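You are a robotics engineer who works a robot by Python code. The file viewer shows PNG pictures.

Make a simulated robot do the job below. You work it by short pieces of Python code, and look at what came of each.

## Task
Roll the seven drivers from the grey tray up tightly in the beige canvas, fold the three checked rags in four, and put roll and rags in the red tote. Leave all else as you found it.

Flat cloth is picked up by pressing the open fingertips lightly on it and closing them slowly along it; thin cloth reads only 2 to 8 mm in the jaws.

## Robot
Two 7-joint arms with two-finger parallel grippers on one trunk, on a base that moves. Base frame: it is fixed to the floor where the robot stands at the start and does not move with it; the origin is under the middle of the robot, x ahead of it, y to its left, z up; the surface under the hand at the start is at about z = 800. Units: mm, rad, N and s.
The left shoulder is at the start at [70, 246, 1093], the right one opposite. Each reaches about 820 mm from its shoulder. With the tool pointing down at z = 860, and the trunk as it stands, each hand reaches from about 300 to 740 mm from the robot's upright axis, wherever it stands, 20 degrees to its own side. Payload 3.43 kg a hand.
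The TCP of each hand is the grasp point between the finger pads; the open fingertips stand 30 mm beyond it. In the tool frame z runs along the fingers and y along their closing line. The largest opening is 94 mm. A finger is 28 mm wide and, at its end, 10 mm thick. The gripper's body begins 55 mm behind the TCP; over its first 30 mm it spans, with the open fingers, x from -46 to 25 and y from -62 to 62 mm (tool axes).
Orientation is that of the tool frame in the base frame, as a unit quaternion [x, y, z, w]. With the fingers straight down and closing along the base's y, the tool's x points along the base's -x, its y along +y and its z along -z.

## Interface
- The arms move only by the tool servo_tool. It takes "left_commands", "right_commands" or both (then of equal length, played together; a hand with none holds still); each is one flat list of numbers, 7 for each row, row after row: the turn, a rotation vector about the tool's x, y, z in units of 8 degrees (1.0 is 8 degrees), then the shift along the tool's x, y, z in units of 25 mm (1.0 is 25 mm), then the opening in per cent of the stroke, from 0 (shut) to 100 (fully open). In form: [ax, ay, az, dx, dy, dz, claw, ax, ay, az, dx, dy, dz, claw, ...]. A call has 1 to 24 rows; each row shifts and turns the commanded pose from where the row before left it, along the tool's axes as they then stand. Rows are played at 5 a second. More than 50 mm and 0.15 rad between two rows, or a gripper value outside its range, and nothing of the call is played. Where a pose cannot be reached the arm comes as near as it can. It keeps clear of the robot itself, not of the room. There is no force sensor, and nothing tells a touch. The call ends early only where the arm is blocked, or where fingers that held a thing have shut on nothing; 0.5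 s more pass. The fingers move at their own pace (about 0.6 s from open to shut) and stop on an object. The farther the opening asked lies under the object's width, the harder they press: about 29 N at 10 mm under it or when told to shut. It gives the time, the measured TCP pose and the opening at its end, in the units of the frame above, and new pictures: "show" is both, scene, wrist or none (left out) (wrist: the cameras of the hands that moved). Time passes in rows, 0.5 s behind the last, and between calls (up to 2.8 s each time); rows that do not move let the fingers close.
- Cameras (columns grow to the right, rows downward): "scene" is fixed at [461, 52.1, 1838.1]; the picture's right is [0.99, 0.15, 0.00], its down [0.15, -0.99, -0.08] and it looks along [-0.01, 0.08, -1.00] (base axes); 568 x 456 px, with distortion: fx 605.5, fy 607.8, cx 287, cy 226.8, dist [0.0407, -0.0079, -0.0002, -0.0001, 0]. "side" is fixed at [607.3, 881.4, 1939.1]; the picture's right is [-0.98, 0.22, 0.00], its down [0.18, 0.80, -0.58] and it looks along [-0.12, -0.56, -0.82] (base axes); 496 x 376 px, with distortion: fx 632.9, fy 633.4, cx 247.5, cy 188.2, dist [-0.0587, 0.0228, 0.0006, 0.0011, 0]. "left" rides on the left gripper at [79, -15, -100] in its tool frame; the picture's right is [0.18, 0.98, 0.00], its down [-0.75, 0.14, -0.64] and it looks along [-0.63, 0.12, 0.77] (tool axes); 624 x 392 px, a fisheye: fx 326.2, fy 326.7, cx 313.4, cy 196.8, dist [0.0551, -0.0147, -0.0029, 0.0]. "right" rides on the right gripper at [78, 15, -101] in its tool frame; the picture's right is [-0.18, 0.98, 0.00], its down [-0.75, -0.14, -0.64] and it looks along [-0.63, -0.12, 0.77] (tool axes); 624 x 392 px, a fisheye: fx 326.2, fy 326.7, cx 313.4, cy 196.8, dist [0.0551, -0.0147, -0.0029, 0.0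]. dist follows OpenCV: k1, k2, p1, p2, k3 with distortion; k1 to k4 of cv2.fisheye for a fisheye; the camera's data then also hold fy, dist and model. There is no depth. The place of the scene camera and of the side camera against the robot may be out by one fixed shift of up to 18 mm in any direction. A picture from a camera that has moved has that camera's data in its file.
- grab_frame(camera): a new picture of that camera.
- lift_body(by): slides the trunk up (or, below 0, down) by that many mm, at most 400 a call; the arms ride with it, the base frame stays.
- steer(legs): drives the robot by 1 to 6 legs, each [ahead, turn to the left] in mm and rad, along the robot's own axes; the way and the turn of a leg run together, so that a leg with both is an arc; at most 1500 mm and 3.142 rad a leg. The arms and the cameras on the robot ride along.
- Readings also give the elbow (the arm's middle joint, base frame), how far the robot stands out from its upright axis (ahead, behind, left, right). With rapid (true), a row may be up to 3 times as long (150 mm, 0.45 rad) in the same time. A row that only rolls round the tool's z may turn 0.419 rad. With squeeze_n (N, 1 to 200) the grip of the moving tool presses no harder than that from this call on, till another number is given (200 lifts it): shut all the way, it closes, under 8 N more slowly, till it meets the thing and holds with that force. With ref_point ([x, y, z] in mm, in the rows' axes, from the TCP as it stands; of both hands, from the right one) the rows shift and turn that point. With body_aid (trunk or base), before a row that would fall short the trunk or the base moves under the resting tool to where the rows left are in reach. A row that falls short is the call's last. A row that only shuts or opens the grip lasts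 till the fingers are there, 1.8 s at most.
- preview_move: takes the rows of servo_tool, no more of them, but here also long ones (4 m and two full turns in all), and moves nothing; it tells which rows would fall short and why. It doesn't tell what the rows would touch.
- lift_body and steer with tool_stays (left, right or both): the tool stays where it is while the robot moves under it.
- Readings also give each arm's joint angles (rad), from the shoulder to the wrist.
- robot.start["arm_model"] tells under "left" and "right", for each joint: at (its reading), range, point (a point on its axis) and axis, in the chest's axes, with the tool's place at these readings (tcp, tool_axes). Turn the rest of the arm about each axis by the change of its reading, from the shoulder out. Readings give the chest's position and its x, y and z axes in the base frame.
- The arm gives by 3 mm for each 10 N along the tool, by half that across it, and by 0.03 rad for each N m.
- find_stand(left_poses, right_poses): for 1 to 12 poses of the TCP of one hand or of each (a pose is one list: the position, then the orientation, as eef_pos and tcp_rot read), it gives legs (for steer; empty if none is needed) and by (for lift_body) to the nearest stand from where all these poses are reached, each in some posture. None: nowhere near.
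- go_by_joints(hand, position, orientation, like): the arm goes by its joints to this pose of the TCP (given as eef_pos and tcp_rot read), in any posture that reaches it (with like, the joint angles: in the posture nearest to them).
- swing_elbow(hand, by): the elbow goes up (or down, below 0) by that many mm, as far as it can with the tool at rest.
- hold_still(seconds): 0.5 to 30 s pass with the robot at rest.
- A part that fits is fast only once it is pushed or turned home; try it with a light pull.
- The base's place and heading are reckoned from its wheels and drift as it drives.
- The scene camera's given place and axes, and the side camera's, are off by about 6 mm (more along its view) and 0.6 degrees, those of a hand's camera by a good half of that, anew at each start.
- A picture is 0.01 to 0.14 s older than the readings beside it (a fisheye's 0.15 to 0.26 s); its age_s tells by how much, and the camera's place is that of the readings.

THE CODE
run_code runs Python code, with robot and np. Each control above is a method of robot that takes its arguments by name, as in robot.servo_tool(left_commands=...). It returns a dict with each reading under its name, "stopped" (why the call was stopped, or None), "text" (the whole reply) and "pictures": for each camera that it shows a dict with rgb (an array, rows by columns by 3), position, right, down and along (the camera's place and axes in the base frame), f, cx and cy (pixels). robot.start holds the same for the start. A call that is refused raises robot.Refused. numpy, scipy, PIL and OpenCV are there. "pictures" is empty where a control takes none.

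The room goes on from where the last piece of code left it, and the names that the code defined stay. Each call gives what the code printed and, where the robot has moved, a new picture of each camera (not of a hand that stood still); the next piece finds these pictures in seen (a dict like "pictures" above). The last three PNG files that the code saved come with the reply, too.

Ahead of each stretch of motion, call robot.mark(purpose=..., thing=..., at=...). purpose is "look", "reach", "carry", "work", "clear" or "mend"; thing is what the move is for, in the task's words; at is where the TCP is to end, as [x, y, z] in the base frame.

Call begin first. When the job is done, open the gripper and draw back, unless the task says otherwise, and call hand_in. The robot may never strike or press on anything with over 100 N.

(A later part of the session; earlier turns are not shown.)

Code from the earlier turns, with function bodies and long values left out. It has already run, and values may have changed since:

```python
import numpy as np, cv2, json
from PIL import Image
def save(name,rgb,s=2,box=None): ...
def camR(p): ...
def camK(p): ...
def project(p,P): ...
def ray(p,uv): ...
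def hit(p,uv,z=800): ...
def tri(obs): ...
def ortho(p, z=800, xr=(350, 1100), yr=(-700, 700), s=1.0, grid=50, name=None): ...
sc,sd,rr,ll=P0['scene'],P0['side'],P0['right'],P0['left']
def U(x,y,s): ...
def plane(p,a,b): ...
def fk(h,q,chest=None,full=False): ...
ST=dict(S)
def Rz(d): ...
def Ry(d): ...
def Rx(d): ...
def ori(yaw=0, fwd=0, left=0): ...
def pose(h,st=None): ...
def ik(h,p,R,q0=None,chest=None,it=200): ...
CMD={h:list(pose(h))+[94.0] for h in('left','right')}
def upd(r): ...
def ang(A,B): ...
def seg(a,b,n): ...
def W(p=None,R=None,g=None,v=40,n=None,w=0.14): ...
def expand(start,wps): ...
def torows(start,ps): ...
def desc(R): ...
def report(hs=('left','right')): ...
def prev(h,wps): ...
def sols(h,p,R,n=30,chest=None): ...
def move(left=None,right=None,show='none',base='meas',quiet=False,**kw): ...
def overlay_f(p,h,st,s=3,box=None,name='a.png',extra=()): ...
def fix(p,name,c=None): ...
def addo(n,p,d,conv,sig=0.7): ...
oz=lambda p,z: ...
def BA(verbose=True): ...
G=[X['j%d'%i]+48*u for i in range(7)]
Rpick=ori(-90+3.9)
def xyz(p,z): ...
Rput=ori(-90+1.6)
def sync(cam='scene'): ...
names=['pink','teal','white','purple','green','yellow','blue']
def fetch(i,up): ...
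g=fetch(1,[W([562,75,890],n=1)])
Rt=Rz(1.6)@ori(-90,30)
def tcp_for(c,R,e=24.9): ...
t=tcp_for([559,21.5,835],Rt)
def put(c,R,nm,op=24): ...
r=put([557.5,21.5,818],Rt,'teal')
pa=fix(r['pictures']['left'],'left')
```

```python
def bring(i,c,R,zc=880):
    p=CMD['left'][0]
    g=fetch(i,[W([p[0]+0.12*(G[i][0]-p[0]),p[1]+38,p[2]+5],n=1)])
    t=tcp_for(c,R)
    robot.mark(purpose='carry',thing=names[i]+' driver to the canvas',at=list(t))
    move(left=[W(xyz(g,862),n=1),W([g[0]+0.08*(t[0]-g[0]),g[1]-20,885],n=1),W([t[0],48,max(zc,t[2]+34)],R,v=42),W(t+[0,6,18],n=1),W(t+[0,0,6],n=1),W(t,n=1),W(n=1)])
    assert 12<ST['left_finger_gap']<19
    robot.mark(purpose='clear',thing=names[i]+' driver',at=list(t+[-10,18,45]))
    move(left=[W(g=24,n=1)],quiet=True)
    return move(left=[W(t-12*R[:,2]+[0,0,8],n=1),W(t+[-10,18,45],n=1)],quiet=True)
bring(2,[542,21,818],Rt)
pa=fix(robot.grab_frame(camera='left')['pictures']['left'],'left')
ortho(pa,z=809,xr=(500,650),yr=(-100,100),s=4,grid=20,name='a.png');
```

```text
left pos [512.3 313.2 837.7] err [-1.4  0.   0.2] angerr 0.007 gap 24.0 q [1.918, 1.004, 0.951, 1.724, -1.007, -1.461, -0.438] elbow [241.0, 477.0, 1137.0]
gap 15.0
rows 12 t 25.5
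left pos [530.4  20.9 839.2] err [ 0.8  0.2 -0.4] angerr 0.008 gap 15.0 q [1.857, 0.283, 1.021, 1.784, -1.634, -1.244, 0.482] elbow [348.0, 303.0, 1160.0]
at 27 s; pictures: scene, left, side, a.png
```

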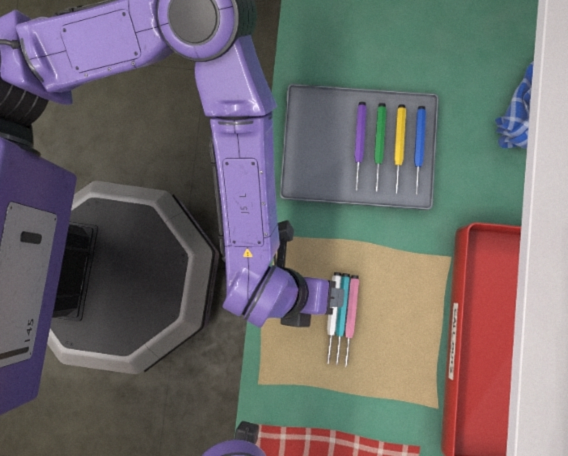

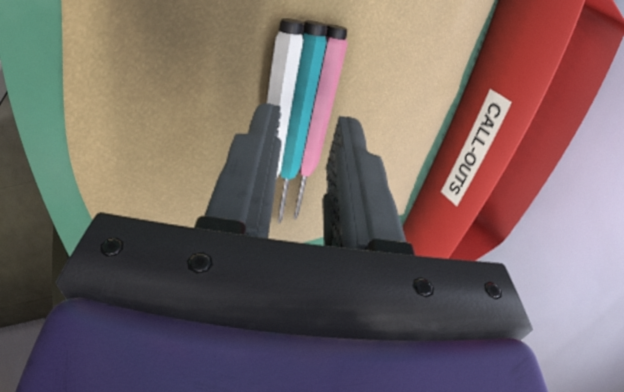

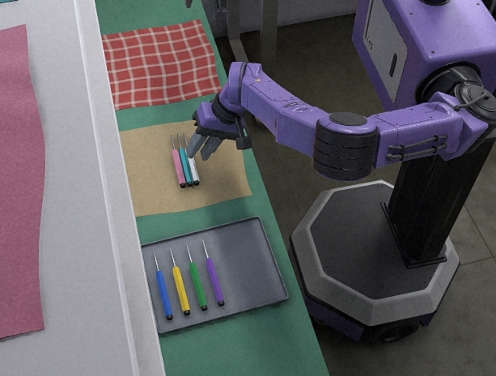

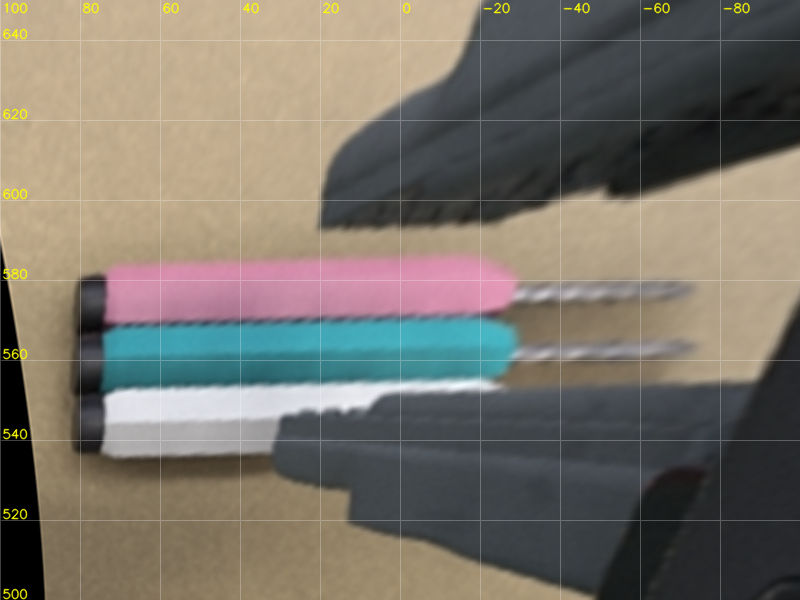

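```python
bring(3,[528,20.5,818],Rt)
pb=fix(robot.grab_frame(camera='left')['pictures']['left'],'left')
bring(4,[567.5,21.5,827],Rput)
pa=fix(robot.grab_frame(camera='left')['pictures']['left'],'left')
Image.fromarray(np.hstack([ortho(p,z=809,xr=(490,620),yr=(-90,100),s=3.5,grid=20) for p in(pb,pa)])).save('a.png')
```

```text
left pos [548.4 316.4 838.3] err [0.7 0.5 0.8] angerr 0.004 gap 24.0 q [1.85, 0.913, 1.007, 1.548, -0.953, -1.473, -0.524] elbow [264.0, 460.0, 1132.0]
gap 15.0
rows 12 t 33.0
left pos [515.4  19.9 838. ] err [-0.2 -0.3 -1.6] angerr 0.007 gap 15.0 q [1.873, 0.281, 1.016, 1.829, -1.625, -1.264, 0.517] elbow [347.0, 302.0, 1163.0]
left pos [580.8 319.2 837.6] err [-0.7  0.9  0.1] angerr 0.003 gap 24.0 q [1.805, 0.815, 1.028, 1.375, -0.899, -1.482, -0.599] elbow [285.0, 440.0, 1128.0]
gap 15.0
rows 12 t 40.6
left pos [568.1  20.8 851.2] err [ 0.6 -0.7 -0.7] angerr 0.004 gap 15.0 q [1.787, 0.147, 1.075, 1.204, -0.764, -1.459, -0.185] elbow [356.0, 263.0, 1142.0]
at 42 s; pictures: scene, left, side, a.png
```

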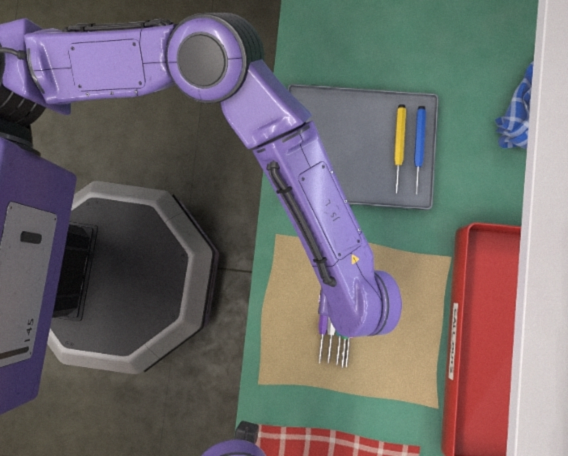

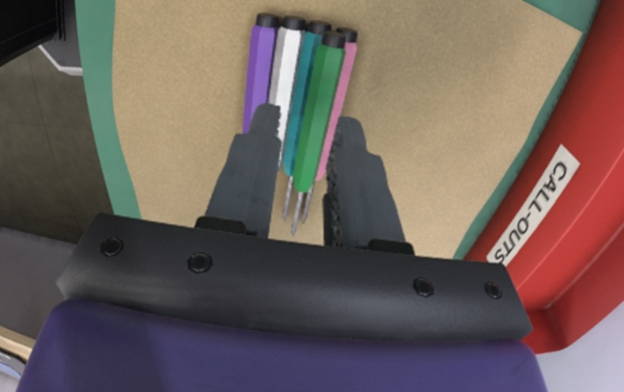

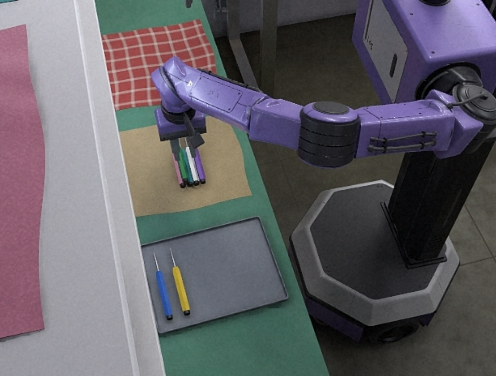

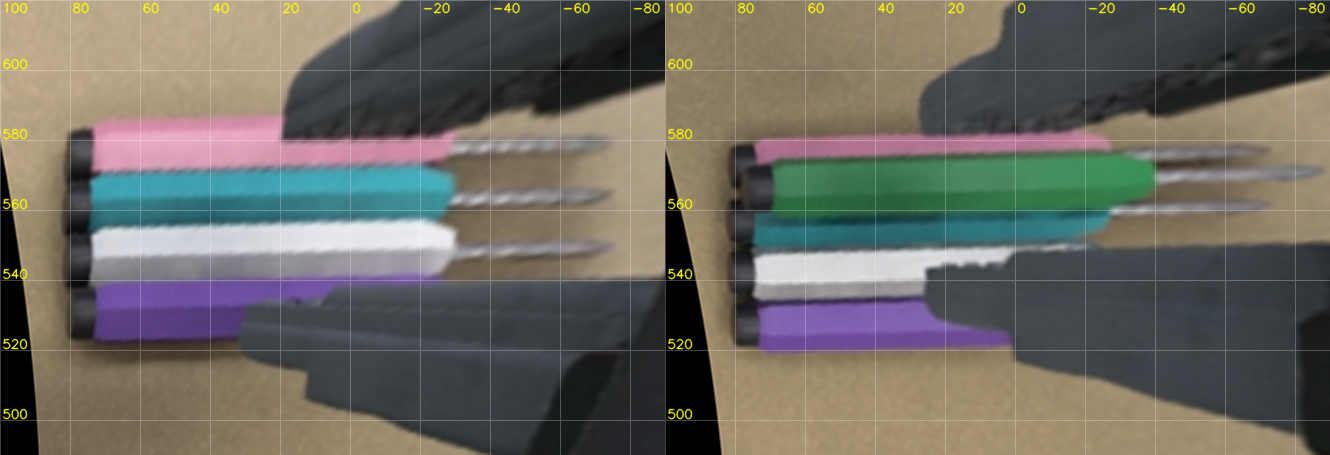

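```python
bring(5,[535.3,20.7,826.5],Rput)
pa=fix(robot.grab_frame(camera='left')['pictures']['left'],'left')
ortho(pa,z=822,xr=(490,620),yr=(-90,100),s=4,grid=20,name='a.png');
```

```text
left pos [614.8 321.3 837.4] err [-0.7  0.8 -0.1] angerr 0.008 gap 24.0 q [1.749, 0.7, 1.049, 1.161, -0.831, -1.508, -0.684] elbow [307.0, 413.0, 1121.0]
gap 15.0
rows 13 t 48.5
left pos [535.7  20.5 852.9] err [ 0.4 -0.2  1.5] angerr 0.007 gap 15.0 q [1.829, 0.204, 1.077, 1.377, -0.803, -1.428, -0.086] elbow [353.0, 280.0, 1153.0]
at 50 s; pictures: scene, left, side, a.png
```

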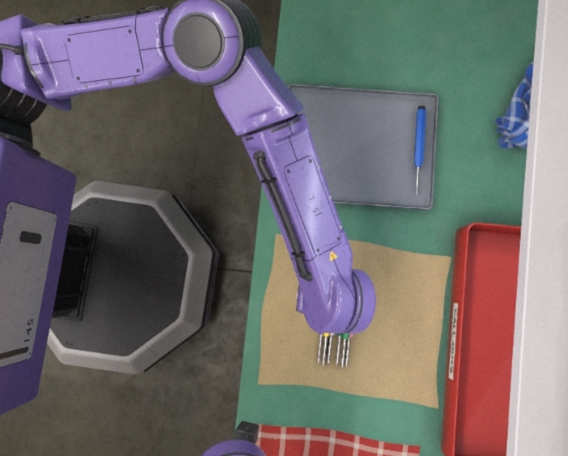

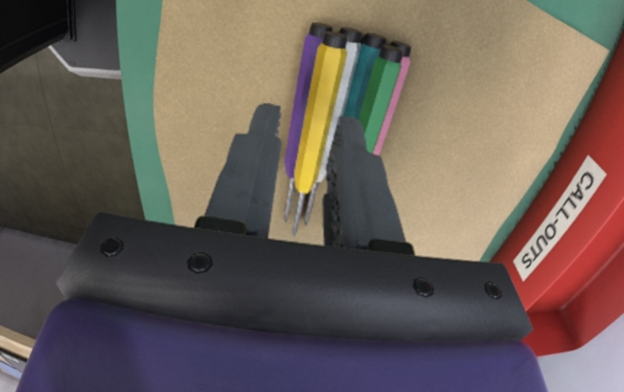

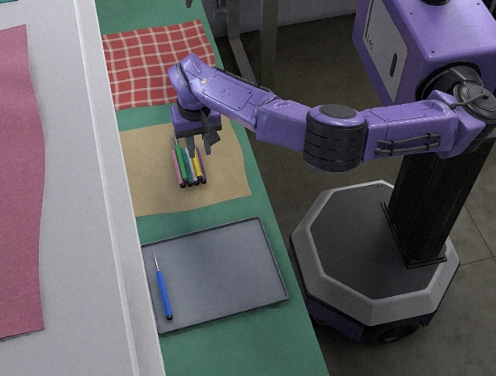

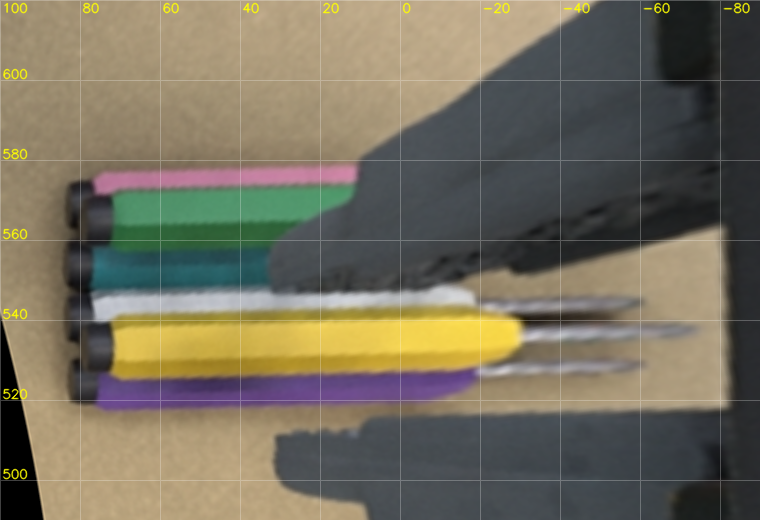

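```python
bring(6,[551,21,836.5],Rput)
pa=fix(robot.grab_frame(camera='left')['pictures']['left'],'left')
ortho(pa,z=822,xr=(490,620),yr=(-90,100),s=4,grid=20,name='a.png');
ortho(fix(robot.grab_frame(camera='side')['pictures']['side'],'side'),z=801.6,xr=(390,760),yr=(-160,170),s=3,grid=20,name='b.png');
```

```text
left pos [647.9 324.2 837.3] err [-1.   0.8 -0.2] angerr 0.005 gap 24.0 q [1.676, 0.578, 1.094, 0.908, -0.775, -1.552, -0.787] elbow [327.0, 382.0, 1107.0]
gap 15.0
rows 13 t 56.5
left pos [549.9  20.9 859.1] err [-1.1 -0.1 -2.3] angerr 0.005 gap 15.0 q [1.815, 0.188, 1.094, 1.312, -0.792, -1.463, -0.119] elbow [354.0, 275.0, 1150.0]
at 58 s; pictures: scene, left, side, a.png, b.png
```

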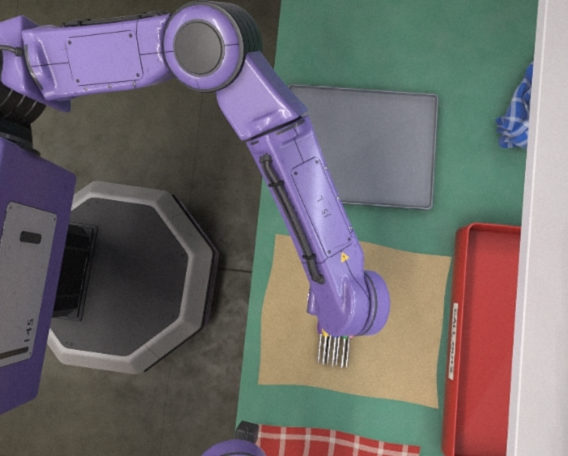

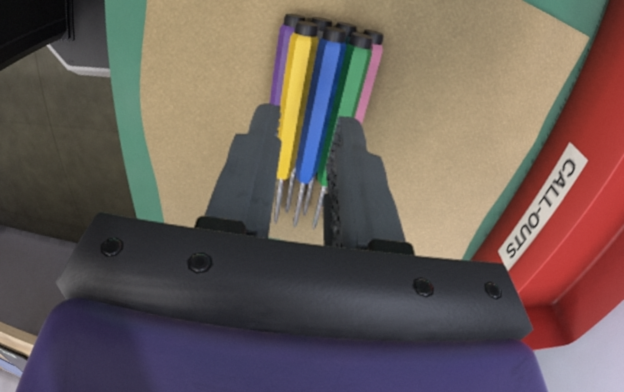

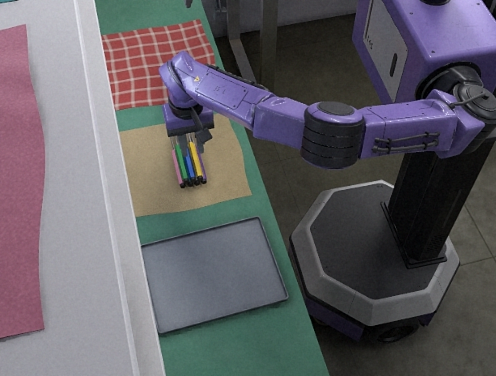

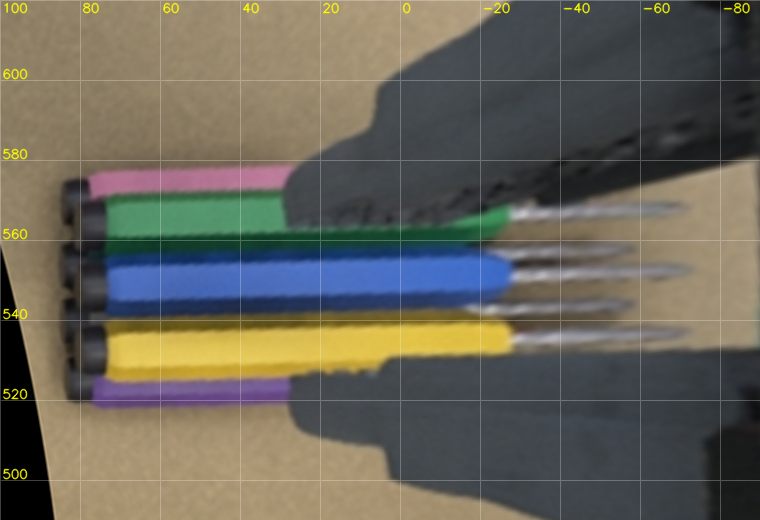

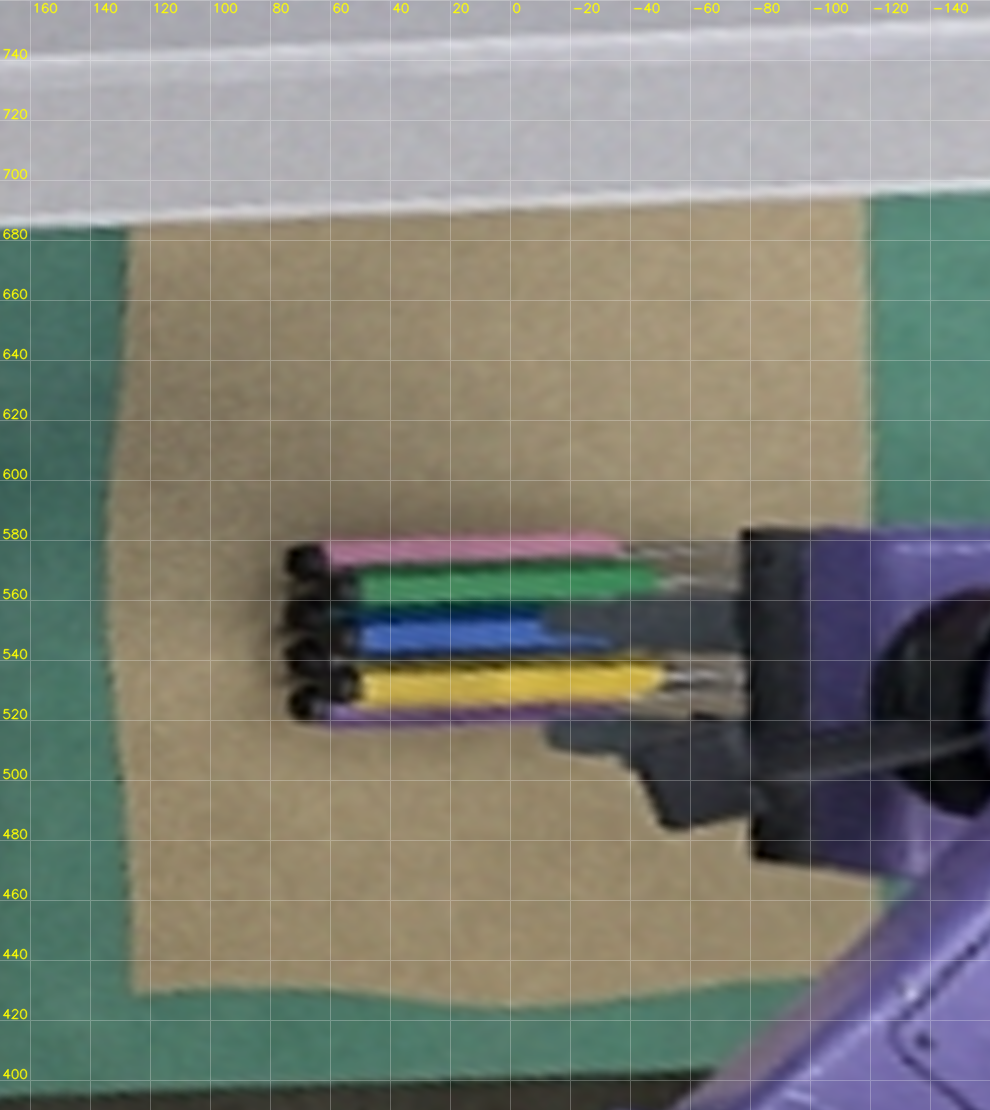

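```python
save('a.png',pa['rgb'],5,(440,0,624,392))
save('b.png',pb['rgb'],5,(380,0,624,330))
scf=fix(sc,'scene')
n1,d1=plane(scf,np.array(U(243,170,5))+(420,200),np.array(U(172,1250,5))+(420,200))
n0,d0=plane(scf,np.array(U(178,180,5))+(420,200),np.array(U(107,1230,5))+(420,200))
for y in(150,0,-150):
    print('bottom edge at z800',np.linalg.solve([n0,[0,0,1],[0,1,0]],[d0,800,y]),'rim if z=880',np.linalg.solve([n1,[0,0,1],[0,1,0]],[d1,880,y]))
```

```text
bottom edge at z800 [734.47570551 150.         800.        ] rim if z=880 [732.93813891 150.         880.        ]
bottom edge at z800 [741.6652782   0.        800.       ] rim if z=880 [740.10778998   0.         880.        ]
bottom edge at z800 [ 748.85485089 -150.          800.        ] rim if z=880 [ 747.27744106 -150.          880.        ]
at 58 s; pictures: a.png, b.png
```

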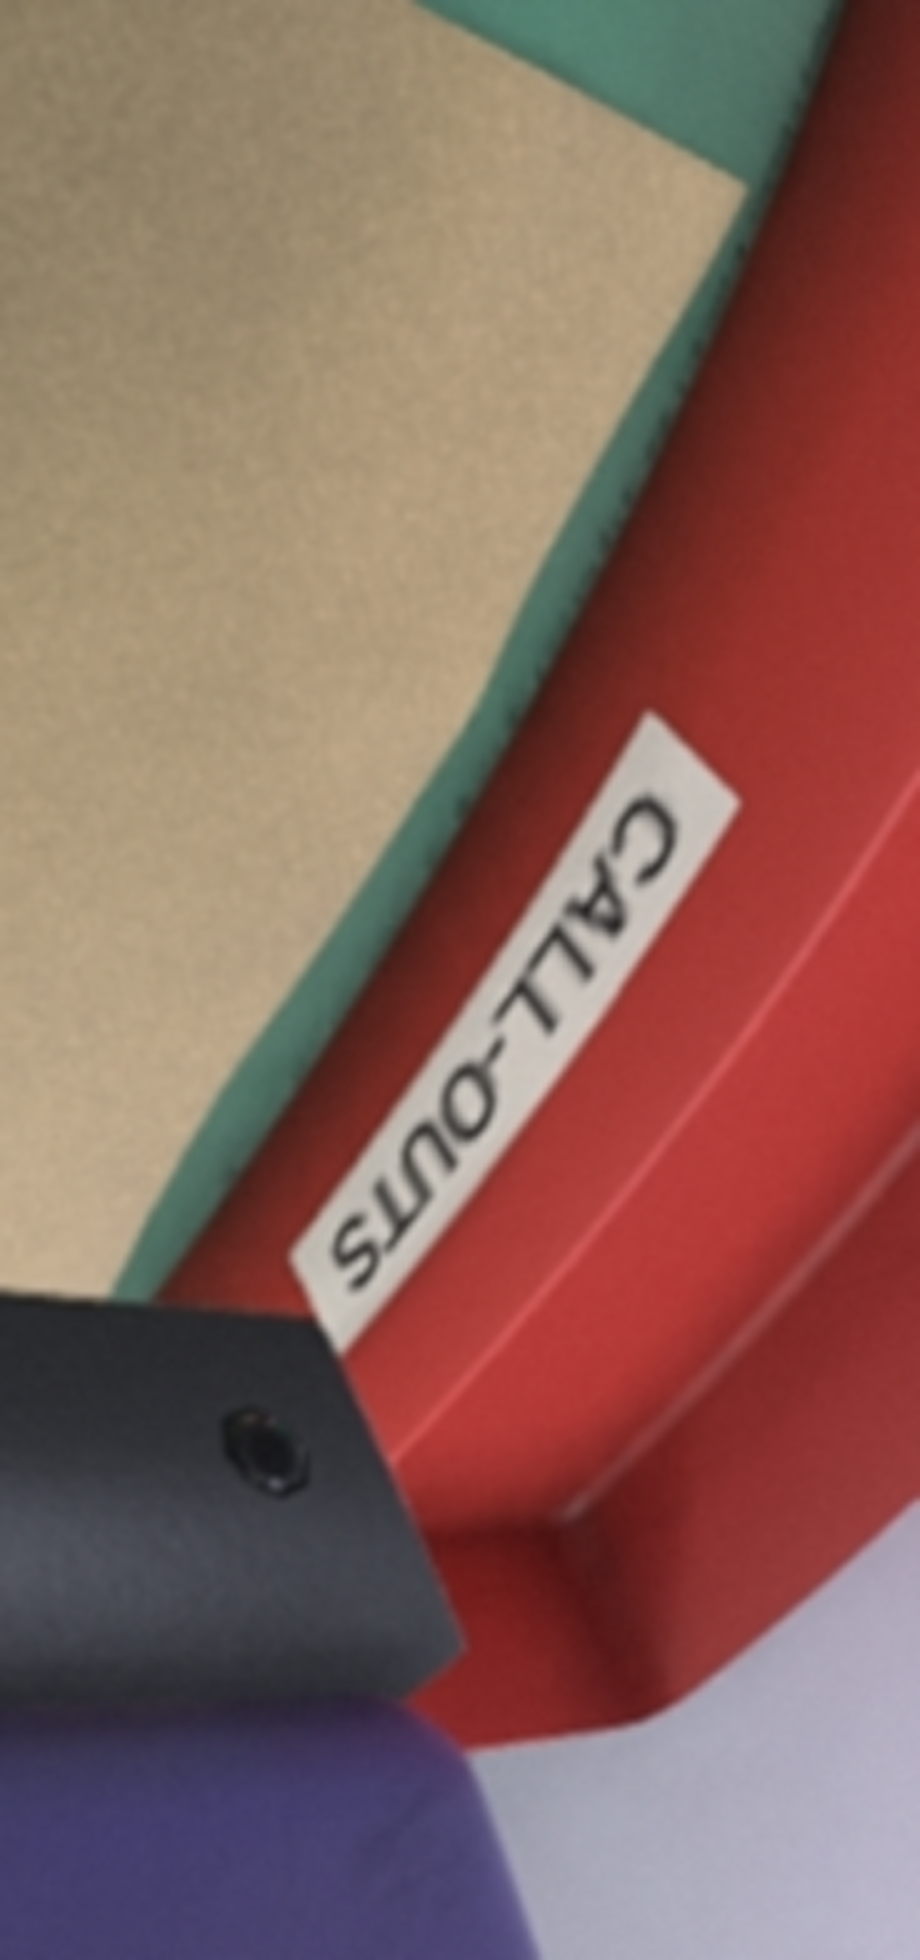

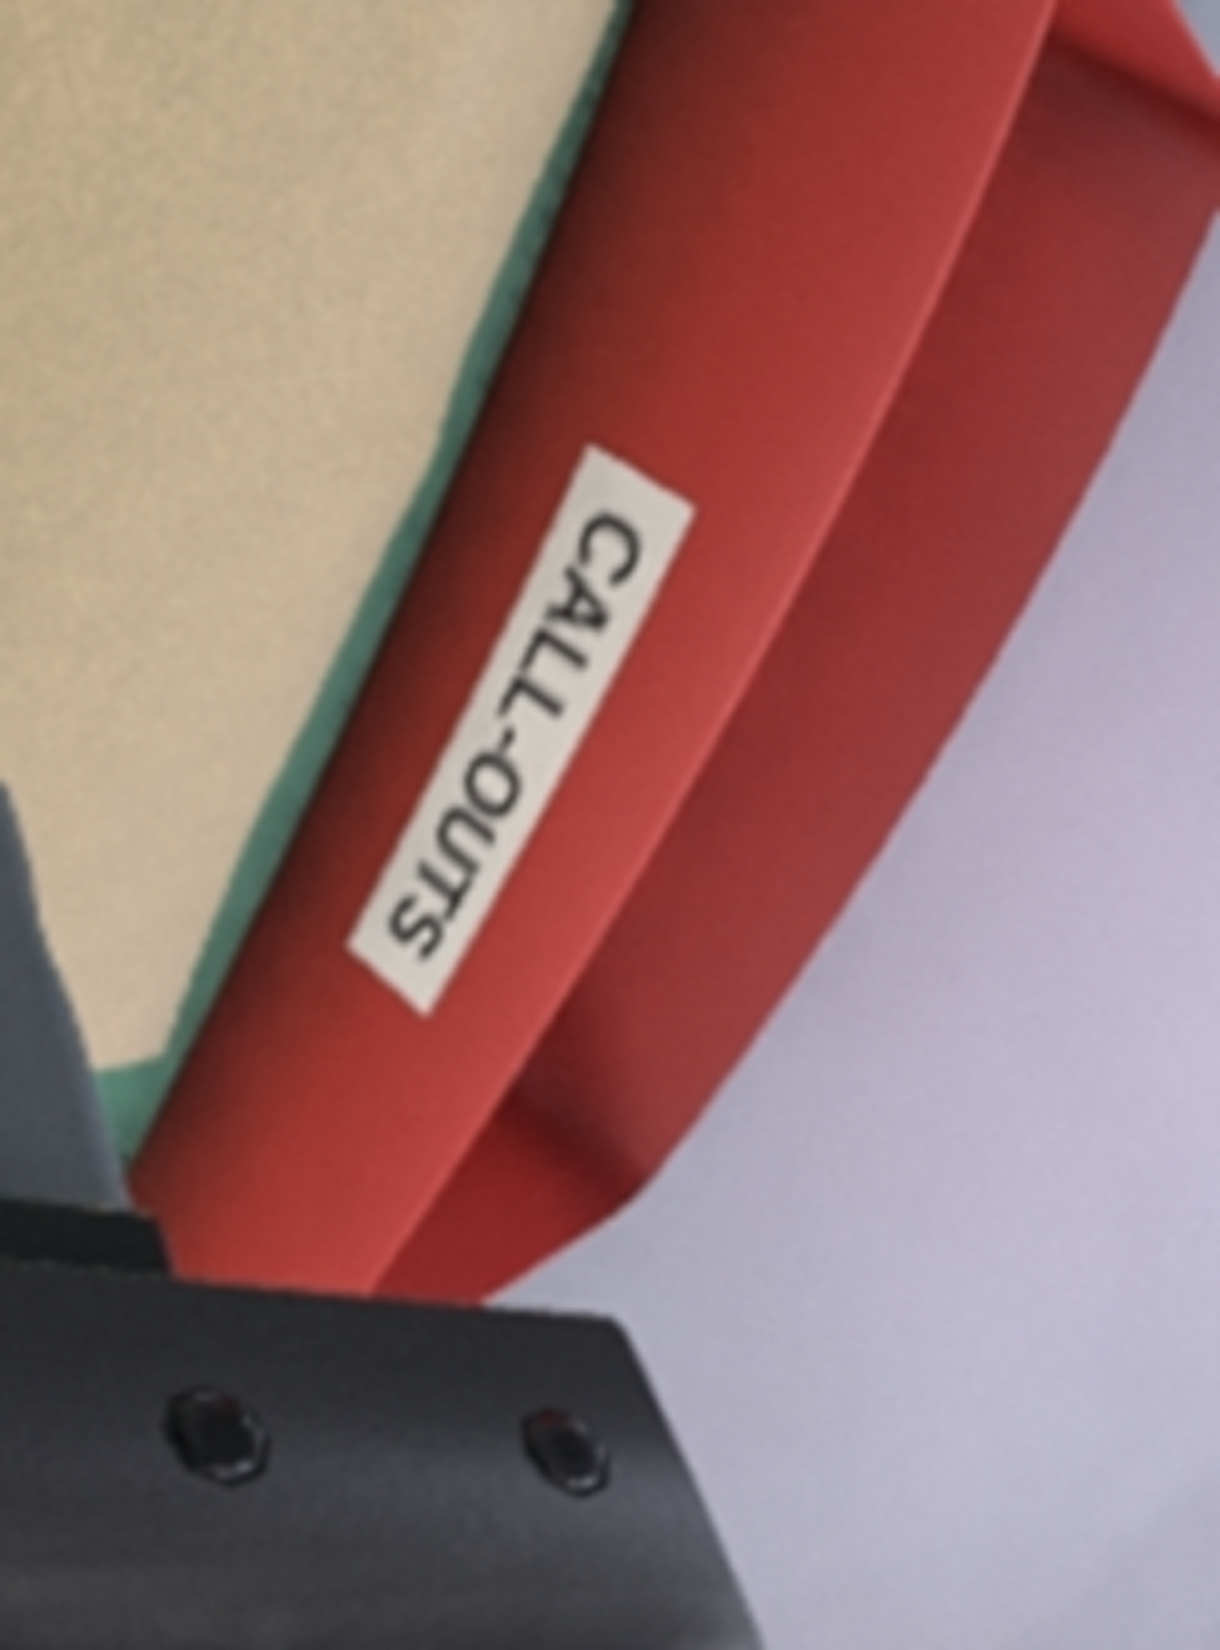

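```python
A=lambda x,y:np.array(U(x,y,5))+(440,0)
B=lambda x,y:np.array(U(x,y,5))+(380,0)
na,da=plane(pa,A(915,778),A(395,1462));nb,db=plane(pb,B(1050,5),B(370,1290))
for y in(150,0,-150): print('front rim',np.linalg.solve([n1,na,[0,1,0]],[d1,da,y]).round(1),np.linalg.solve([n1,nb,[0,1,0]],[d1,db,y]).round(1))
print('label',tri([(pa,A(648,711)),(pb,B(590,443))]),tri([(pa,A(741,802)),(pb,B(696,510))]))
print('far right top corner',tri([(pa,A(660,1715)),(pb,B(645,1190))]))
for z in(875,880,885): print(z,hit(pa,A(660,1715),z),hit(pa,A(915,1500),z),hit(pa,A(470,1750),z),hit(pb,B(1215,215),z))
print('floor corner',hit(pa,A(565,1525),803),hit(pa,A(915,1135),803))
print('left rim',hit(scf,np.array(U(500,132,5))+(420,200),880),hit(scf,np.array(U(280,113,5))+(420,200),880))
print('canvas FL',hit(pa,A(747,186),801.6))
```

```text
front rim [734.6 150.  874.2] [733.3 150.  878.7]
front rim [741.5   0.  875. ] [740.4   0.  878.8]
front rim [ 748.5 -150.   875.9] [ 747.6 -150.   879. ]
label (array([729.14683461,  60.62176492, 834.77836687]), [0.5, 0.5]) (array([728.50562089,  60.76605115, 859.02340881]), [0.8, 0.8])
far right top corner (array([ 936.90518798, -164.75246029,  880.33472164]), [1.2, 1.2])
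875 [ 951.80238412 -173.76505232  875.        ] [949.81199863 -73.55915949 875.        ] [ 878.32572248 -182.57536802  875.        ] [956.58451598 174.54256148 875.        ]
880 [ 935.98224812 -163.02619197  880.        ] [934.06659654 -66.58277551 880.        ] [ 865.26444821 -171.50570274  880.        ] [929.243265   171.12070342 880.        ]
885 [ 920.16211211 -152.28733163  885.        ] [918.32119444 -59.60639153 885.        ] [ 852.20317393 -160.43603745  885.        ] [901.90201402 167.69884537 885.        ]
floor corner [ 961.457047   -183.96162576  803.        ] [950.56778958 -19.39500872 803.        ]
left rim [809.98546201 188.92014086 880.        ] [741.53116932 185.1884511  880.        ]
canvas FL [730.55458103 136.39278214 801.6       ]
at 58 s; pictures: none, as the robot has not moved
```

```python
Rc=ori(-90+1.6)
print(prev('right',[W([456,-107,860],Rc),W([456,-107,830])]))
robot.mark(purpose='reach',thing='near corners of the beige canvas',at=[450,111,830])
move(left=[W([452,108,875],Rc,28,n=9),W([450,111,848],n=1),W([450,111,837],n=1),W([450,111,832],n=1),W([450,111,829.5],n=1),W(n=1)],
     right=[W([455,-112,875],Rc,28,n=9),W([456,-106,848],n=1),W([456,-106,837],n=1),W([456,-106,832],n=1),W([456,-106,829.5],n=1),W(n=1)])
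```

```text
every row is in reach
rows 14 t 61.2
left pos [449.3 110.2 831.2] err [-0.7 -0.8  1.7] angerr 0.006 gap 27.0 q [1.925, 0.572, 0.976, 1.915, -1.037, -1.304, 0.042] elbow [317.0, 382.0, 1166.0]
right pos [ 456.2 -105.7  831. ] err [0.2 0.3 1.5] angerr 0.003 gap 28.0 q [2.145, 0.367, 0.712, 1.88, 1.737, 1.028, -0.759] elbow [315.0, -332.0, 1225.0]
at 61 s; pictures: scene, right, left, side
```

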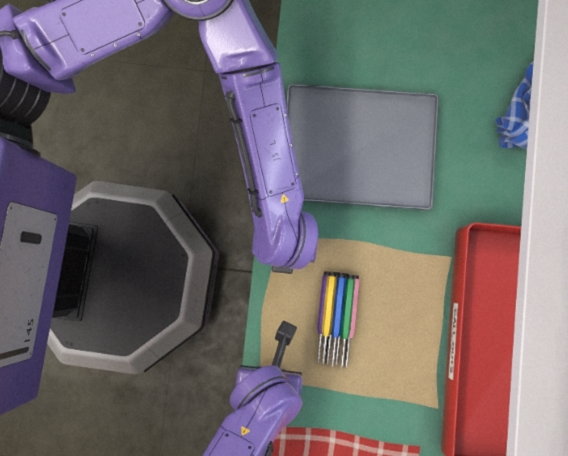

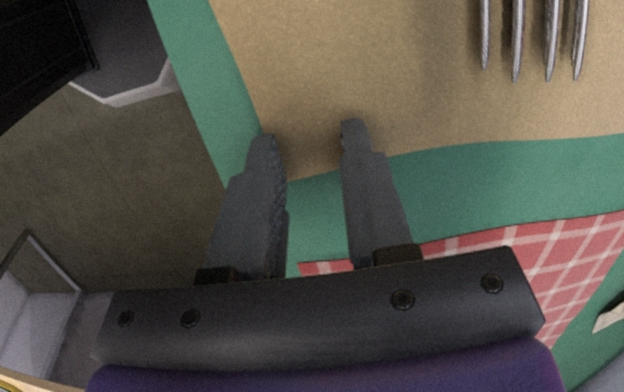

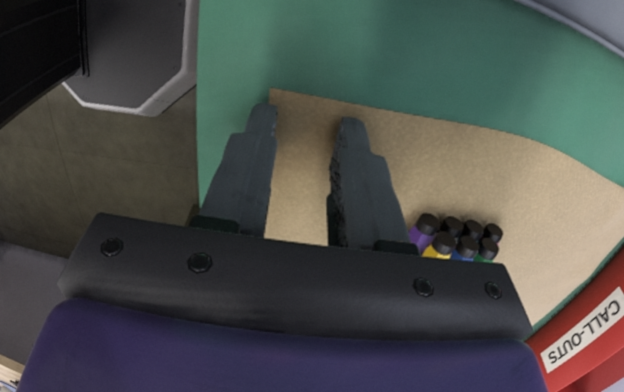

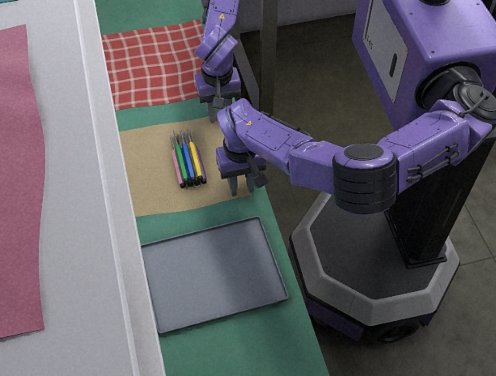

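```python
def closing(h,shift,z,g0,n=5):
    p=CMD[h][0].copy();p[2]=z
    return [W(p+np.array(shift)*(k+1)/n,g=g0*(1-(k+1)/n),n=1) for k in range(n)]+[W(n=2)]
robot.mark(purpose='work',thing='pinch the near edge of the beige canvas',at=[463,111,831])
move(left=closing('left',[13,0,0],830,28),right=closing('right',[13,0,0],830,28))
```

```text
rows 7 t 62.7
left pos [460.2 110.5 831. ] err [-2.8 -0.5  1. ] angerr 0.009 gap 0.0 q [1.911, 0.552, 0.979, 1.859, -1.011, -1.318, -0.003] elbow [320.0, 377.0, 1164.0]
right pos [ 466.5 -106.2  830.9] err [-2.5 -0.2  0.9] angerr 0.004 gap 0.0 q [2.122, 0.361, 0.719, 1.831, 1.749, 1.047, -0.803] elbow [318.0, -330.0, 1220.0]
at 63 s; pictures: scene, right, left, side
```

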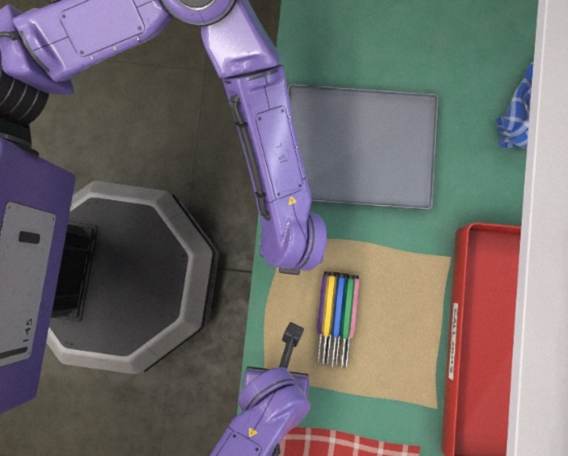

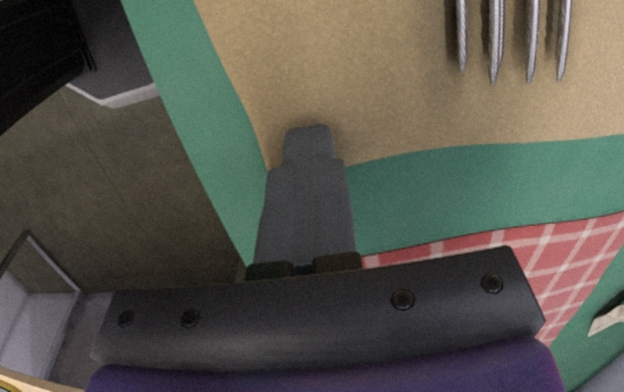

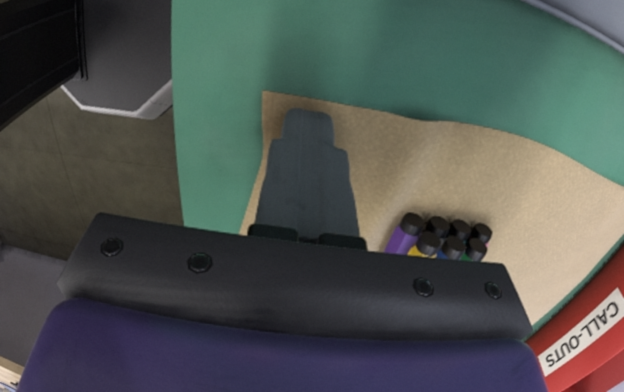

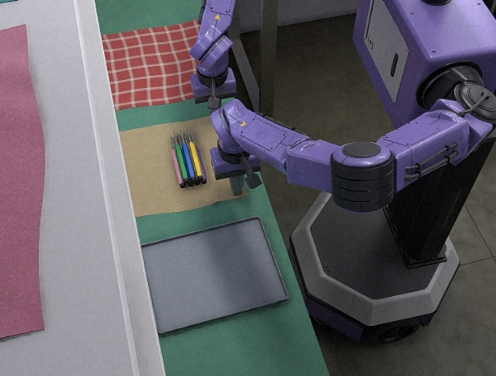

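```python
def pics(*cams): return {c:fix(robot.grab_frame(camera=c)['pictures'][c],c) for c in cams}
Q=pics('left','right','scene')
ortho(Q['left'],z=801,xr=(400,600),yr=(0,170),s=4.5,grid=20,name='a.png')
ortho(Q['right'],z=801,xr=(400,600),yr=(-170,0),s=4.5,grid=20,name='b.png')
ortho(Q['scene'],z=801,xr=(390,760),yr=(-160,170),s=2.5,grid=20,name='c.png');
```

```text
at 63 s; pictures: a.png, b.png, c.png
```

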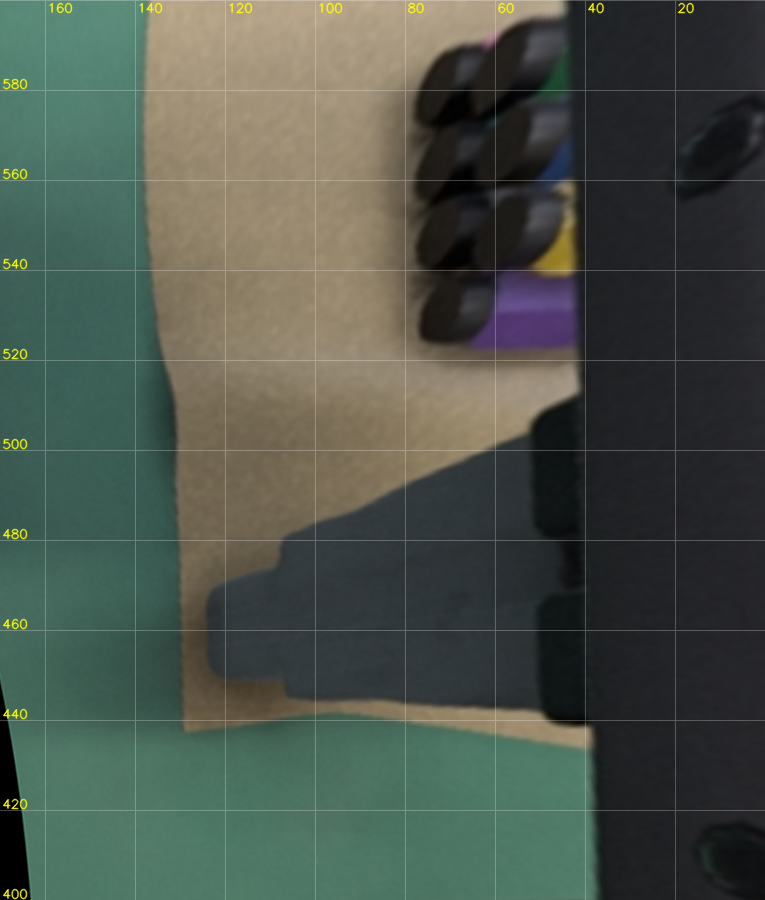

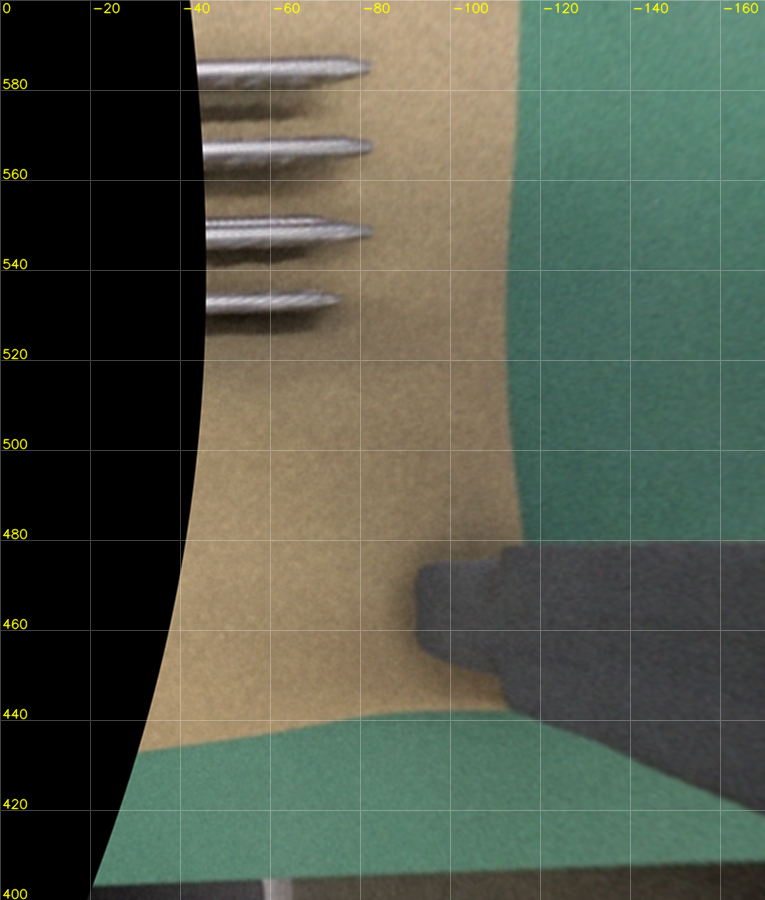

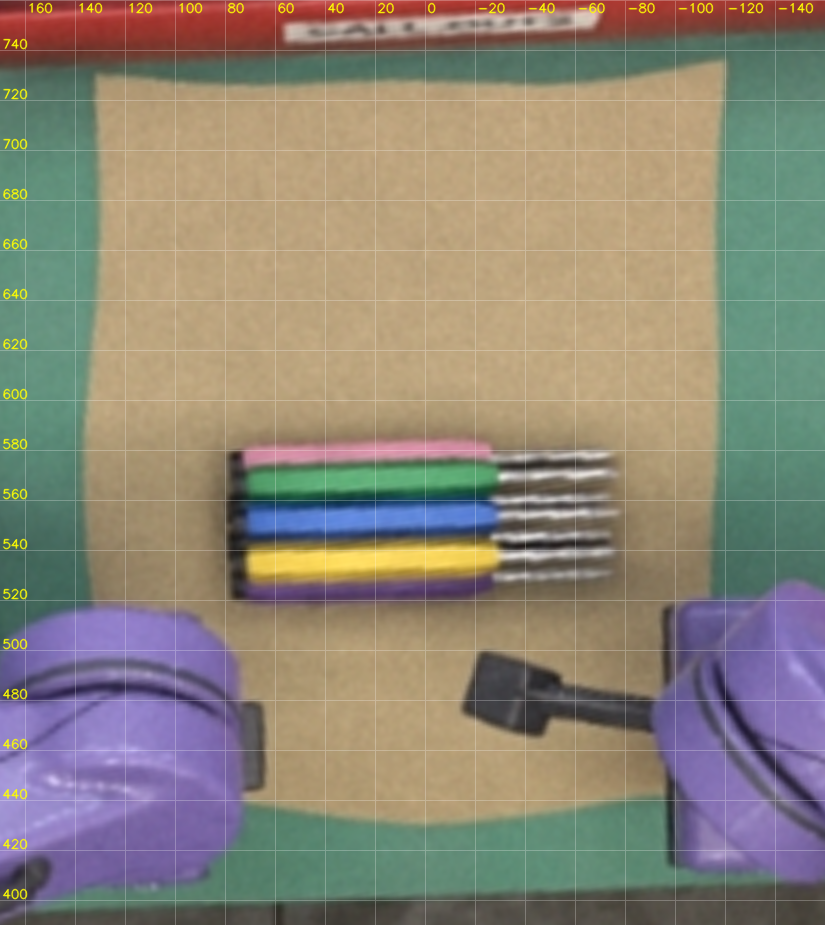

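```python
robot.mark(purpose='mend',thing='pinch the near edge of the beige canvas again, wider',at=[471,111,831])
move(left=[W([462,111,838],n=1),W([471,112,838],g=56,n=2),W([471,112,832],n=1),W([471,112,830],n=1)],
     right=[W([468,-106,838],n=1),W([475,-104,838],g=56,n=2),W([475,-104,832],n=1),W([475,-104,830],n=1)])
Q=pics('left','right')
Image.fromarray(np.hstack([ortho(Q['left'],z=801,xr=(400,600),yr=(30,170),s=4,grid=20),ortho(Q['right'],z=801,xr=(400,600),yr=(-170,-30),s=4,grid=20)])).save('a.png')
```

```text
rows 5 t 64.3
left pos [473.7 111.9 831.1] err [ 2.7 -0.1  1.1] angerr 0.009 gap 56.0 q [1.908, 0.543, 0.977, 1.82, -1.012, -1.307, -0.026] elbow [321.0, 375.0, 1164.0]
right pos [ 477.7 -104.6  830.9] err [ 2.7 -0.6  0.9] angerr 0.003 gap 55.8 q [2.107, 0.351, 0.726, 1.789, 1.752, 1.056, -0.831] elbow [321.0, -327.0, 1216.0]
at 64 s; pictures: scene, right, left, side, a.png
```

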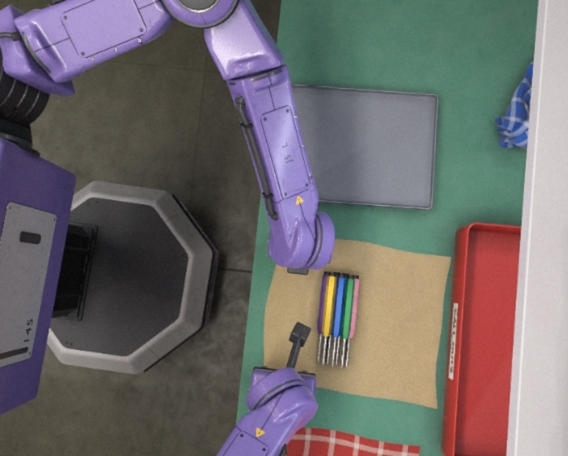

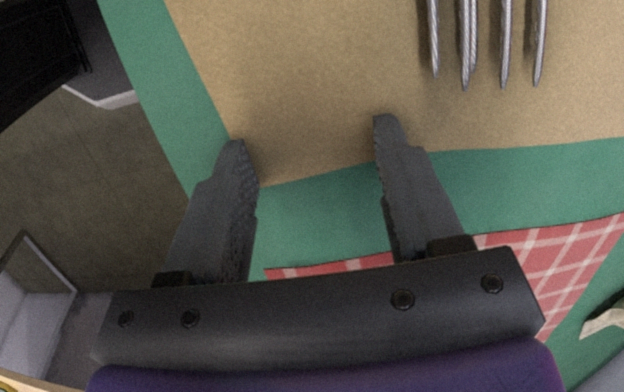

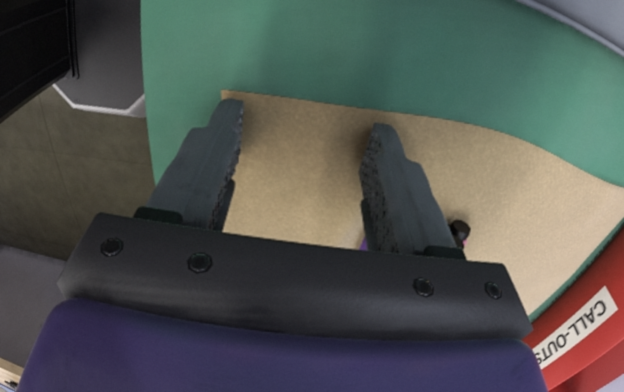

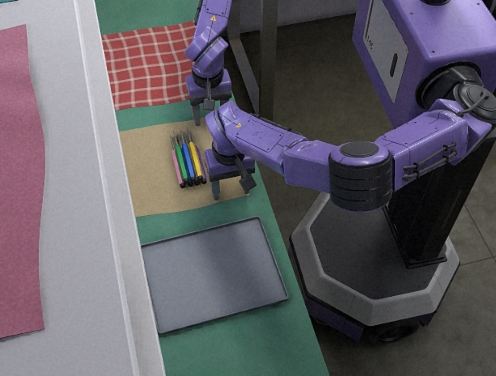

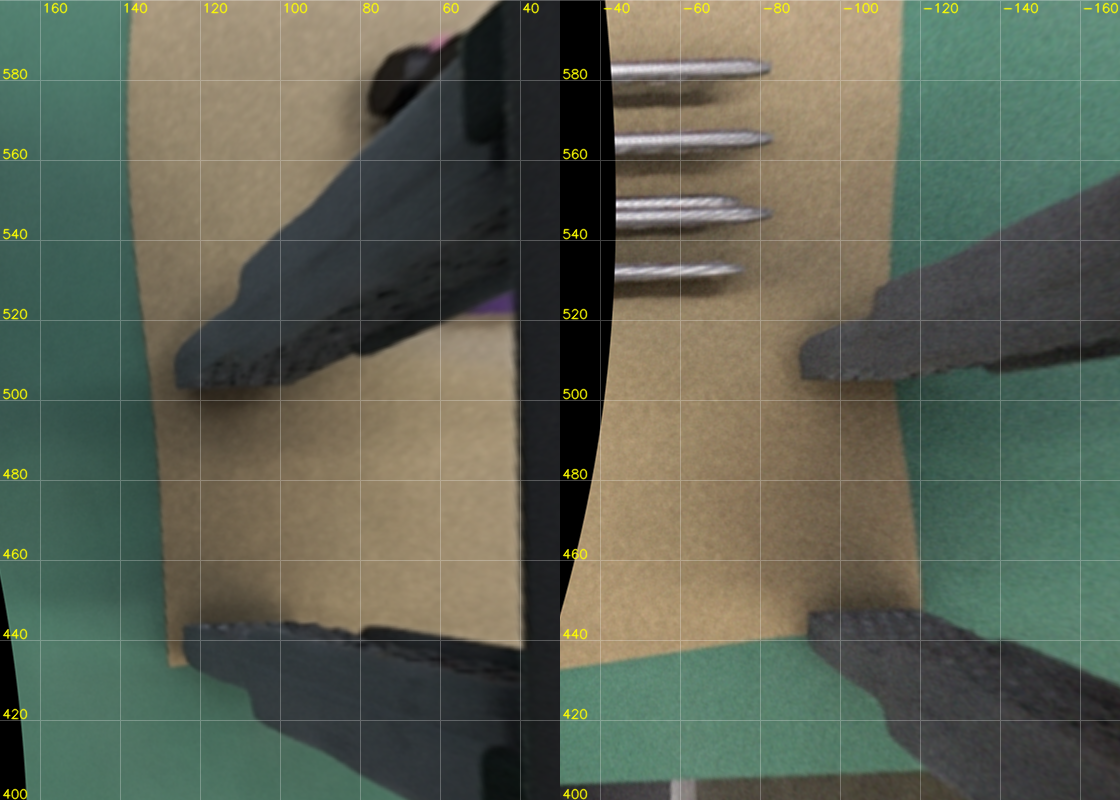

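```python
CMD['left'][0]=np.array([474.2,112.5,827.3]);CMD['right'][0]=np.array([477.5,-104.3,827.6])
_move=move
def move(left=None,right=None,**kw):
    kw.setdefault('base','cmd');return _move(left=left,right=right,**kw)
def closing(h,shift,z,g0,n=5,g1=0,hold=2):
    p=CMD[h][0].copy();p[2]=z
    return [W(p+np.array(shift)*(k+1)/n,g=g0+(g1-g0)*(k+1)/n,n=1) for k in range(n)]+([W(n=hold)] if hold else [])
robot.mark(purpose='work',thing='pinch the near edge of the beige canvas',at=[496,112,831])
move(left=closing('left',[22,0,0],829.8,56,12),right=closing('right',[22,0,0],829.8,56,12))
```

```text
rows 14 t 67.2
left pos [494.8 111.5 831.3] err [-1.4 -1.   1.5] angerr 0.003 gap 2.1 q [1.874, 0.518, 1.004, 1.728, -0.977, -1.337, -0.08] elbow [327.0, 368.0, 1157.0]
right pos [ 498.2 -104.8  830.9] err [-1.3 -0.5  1.1] angerr 0.007 gap 2.1 q [2.075, 0.339, 0.738, 1.707, 1.766, 1.084, -0.894] elbow [326.0, -324.0, 1209.0]
at 67 s; pictures: scene, right, left, side
```

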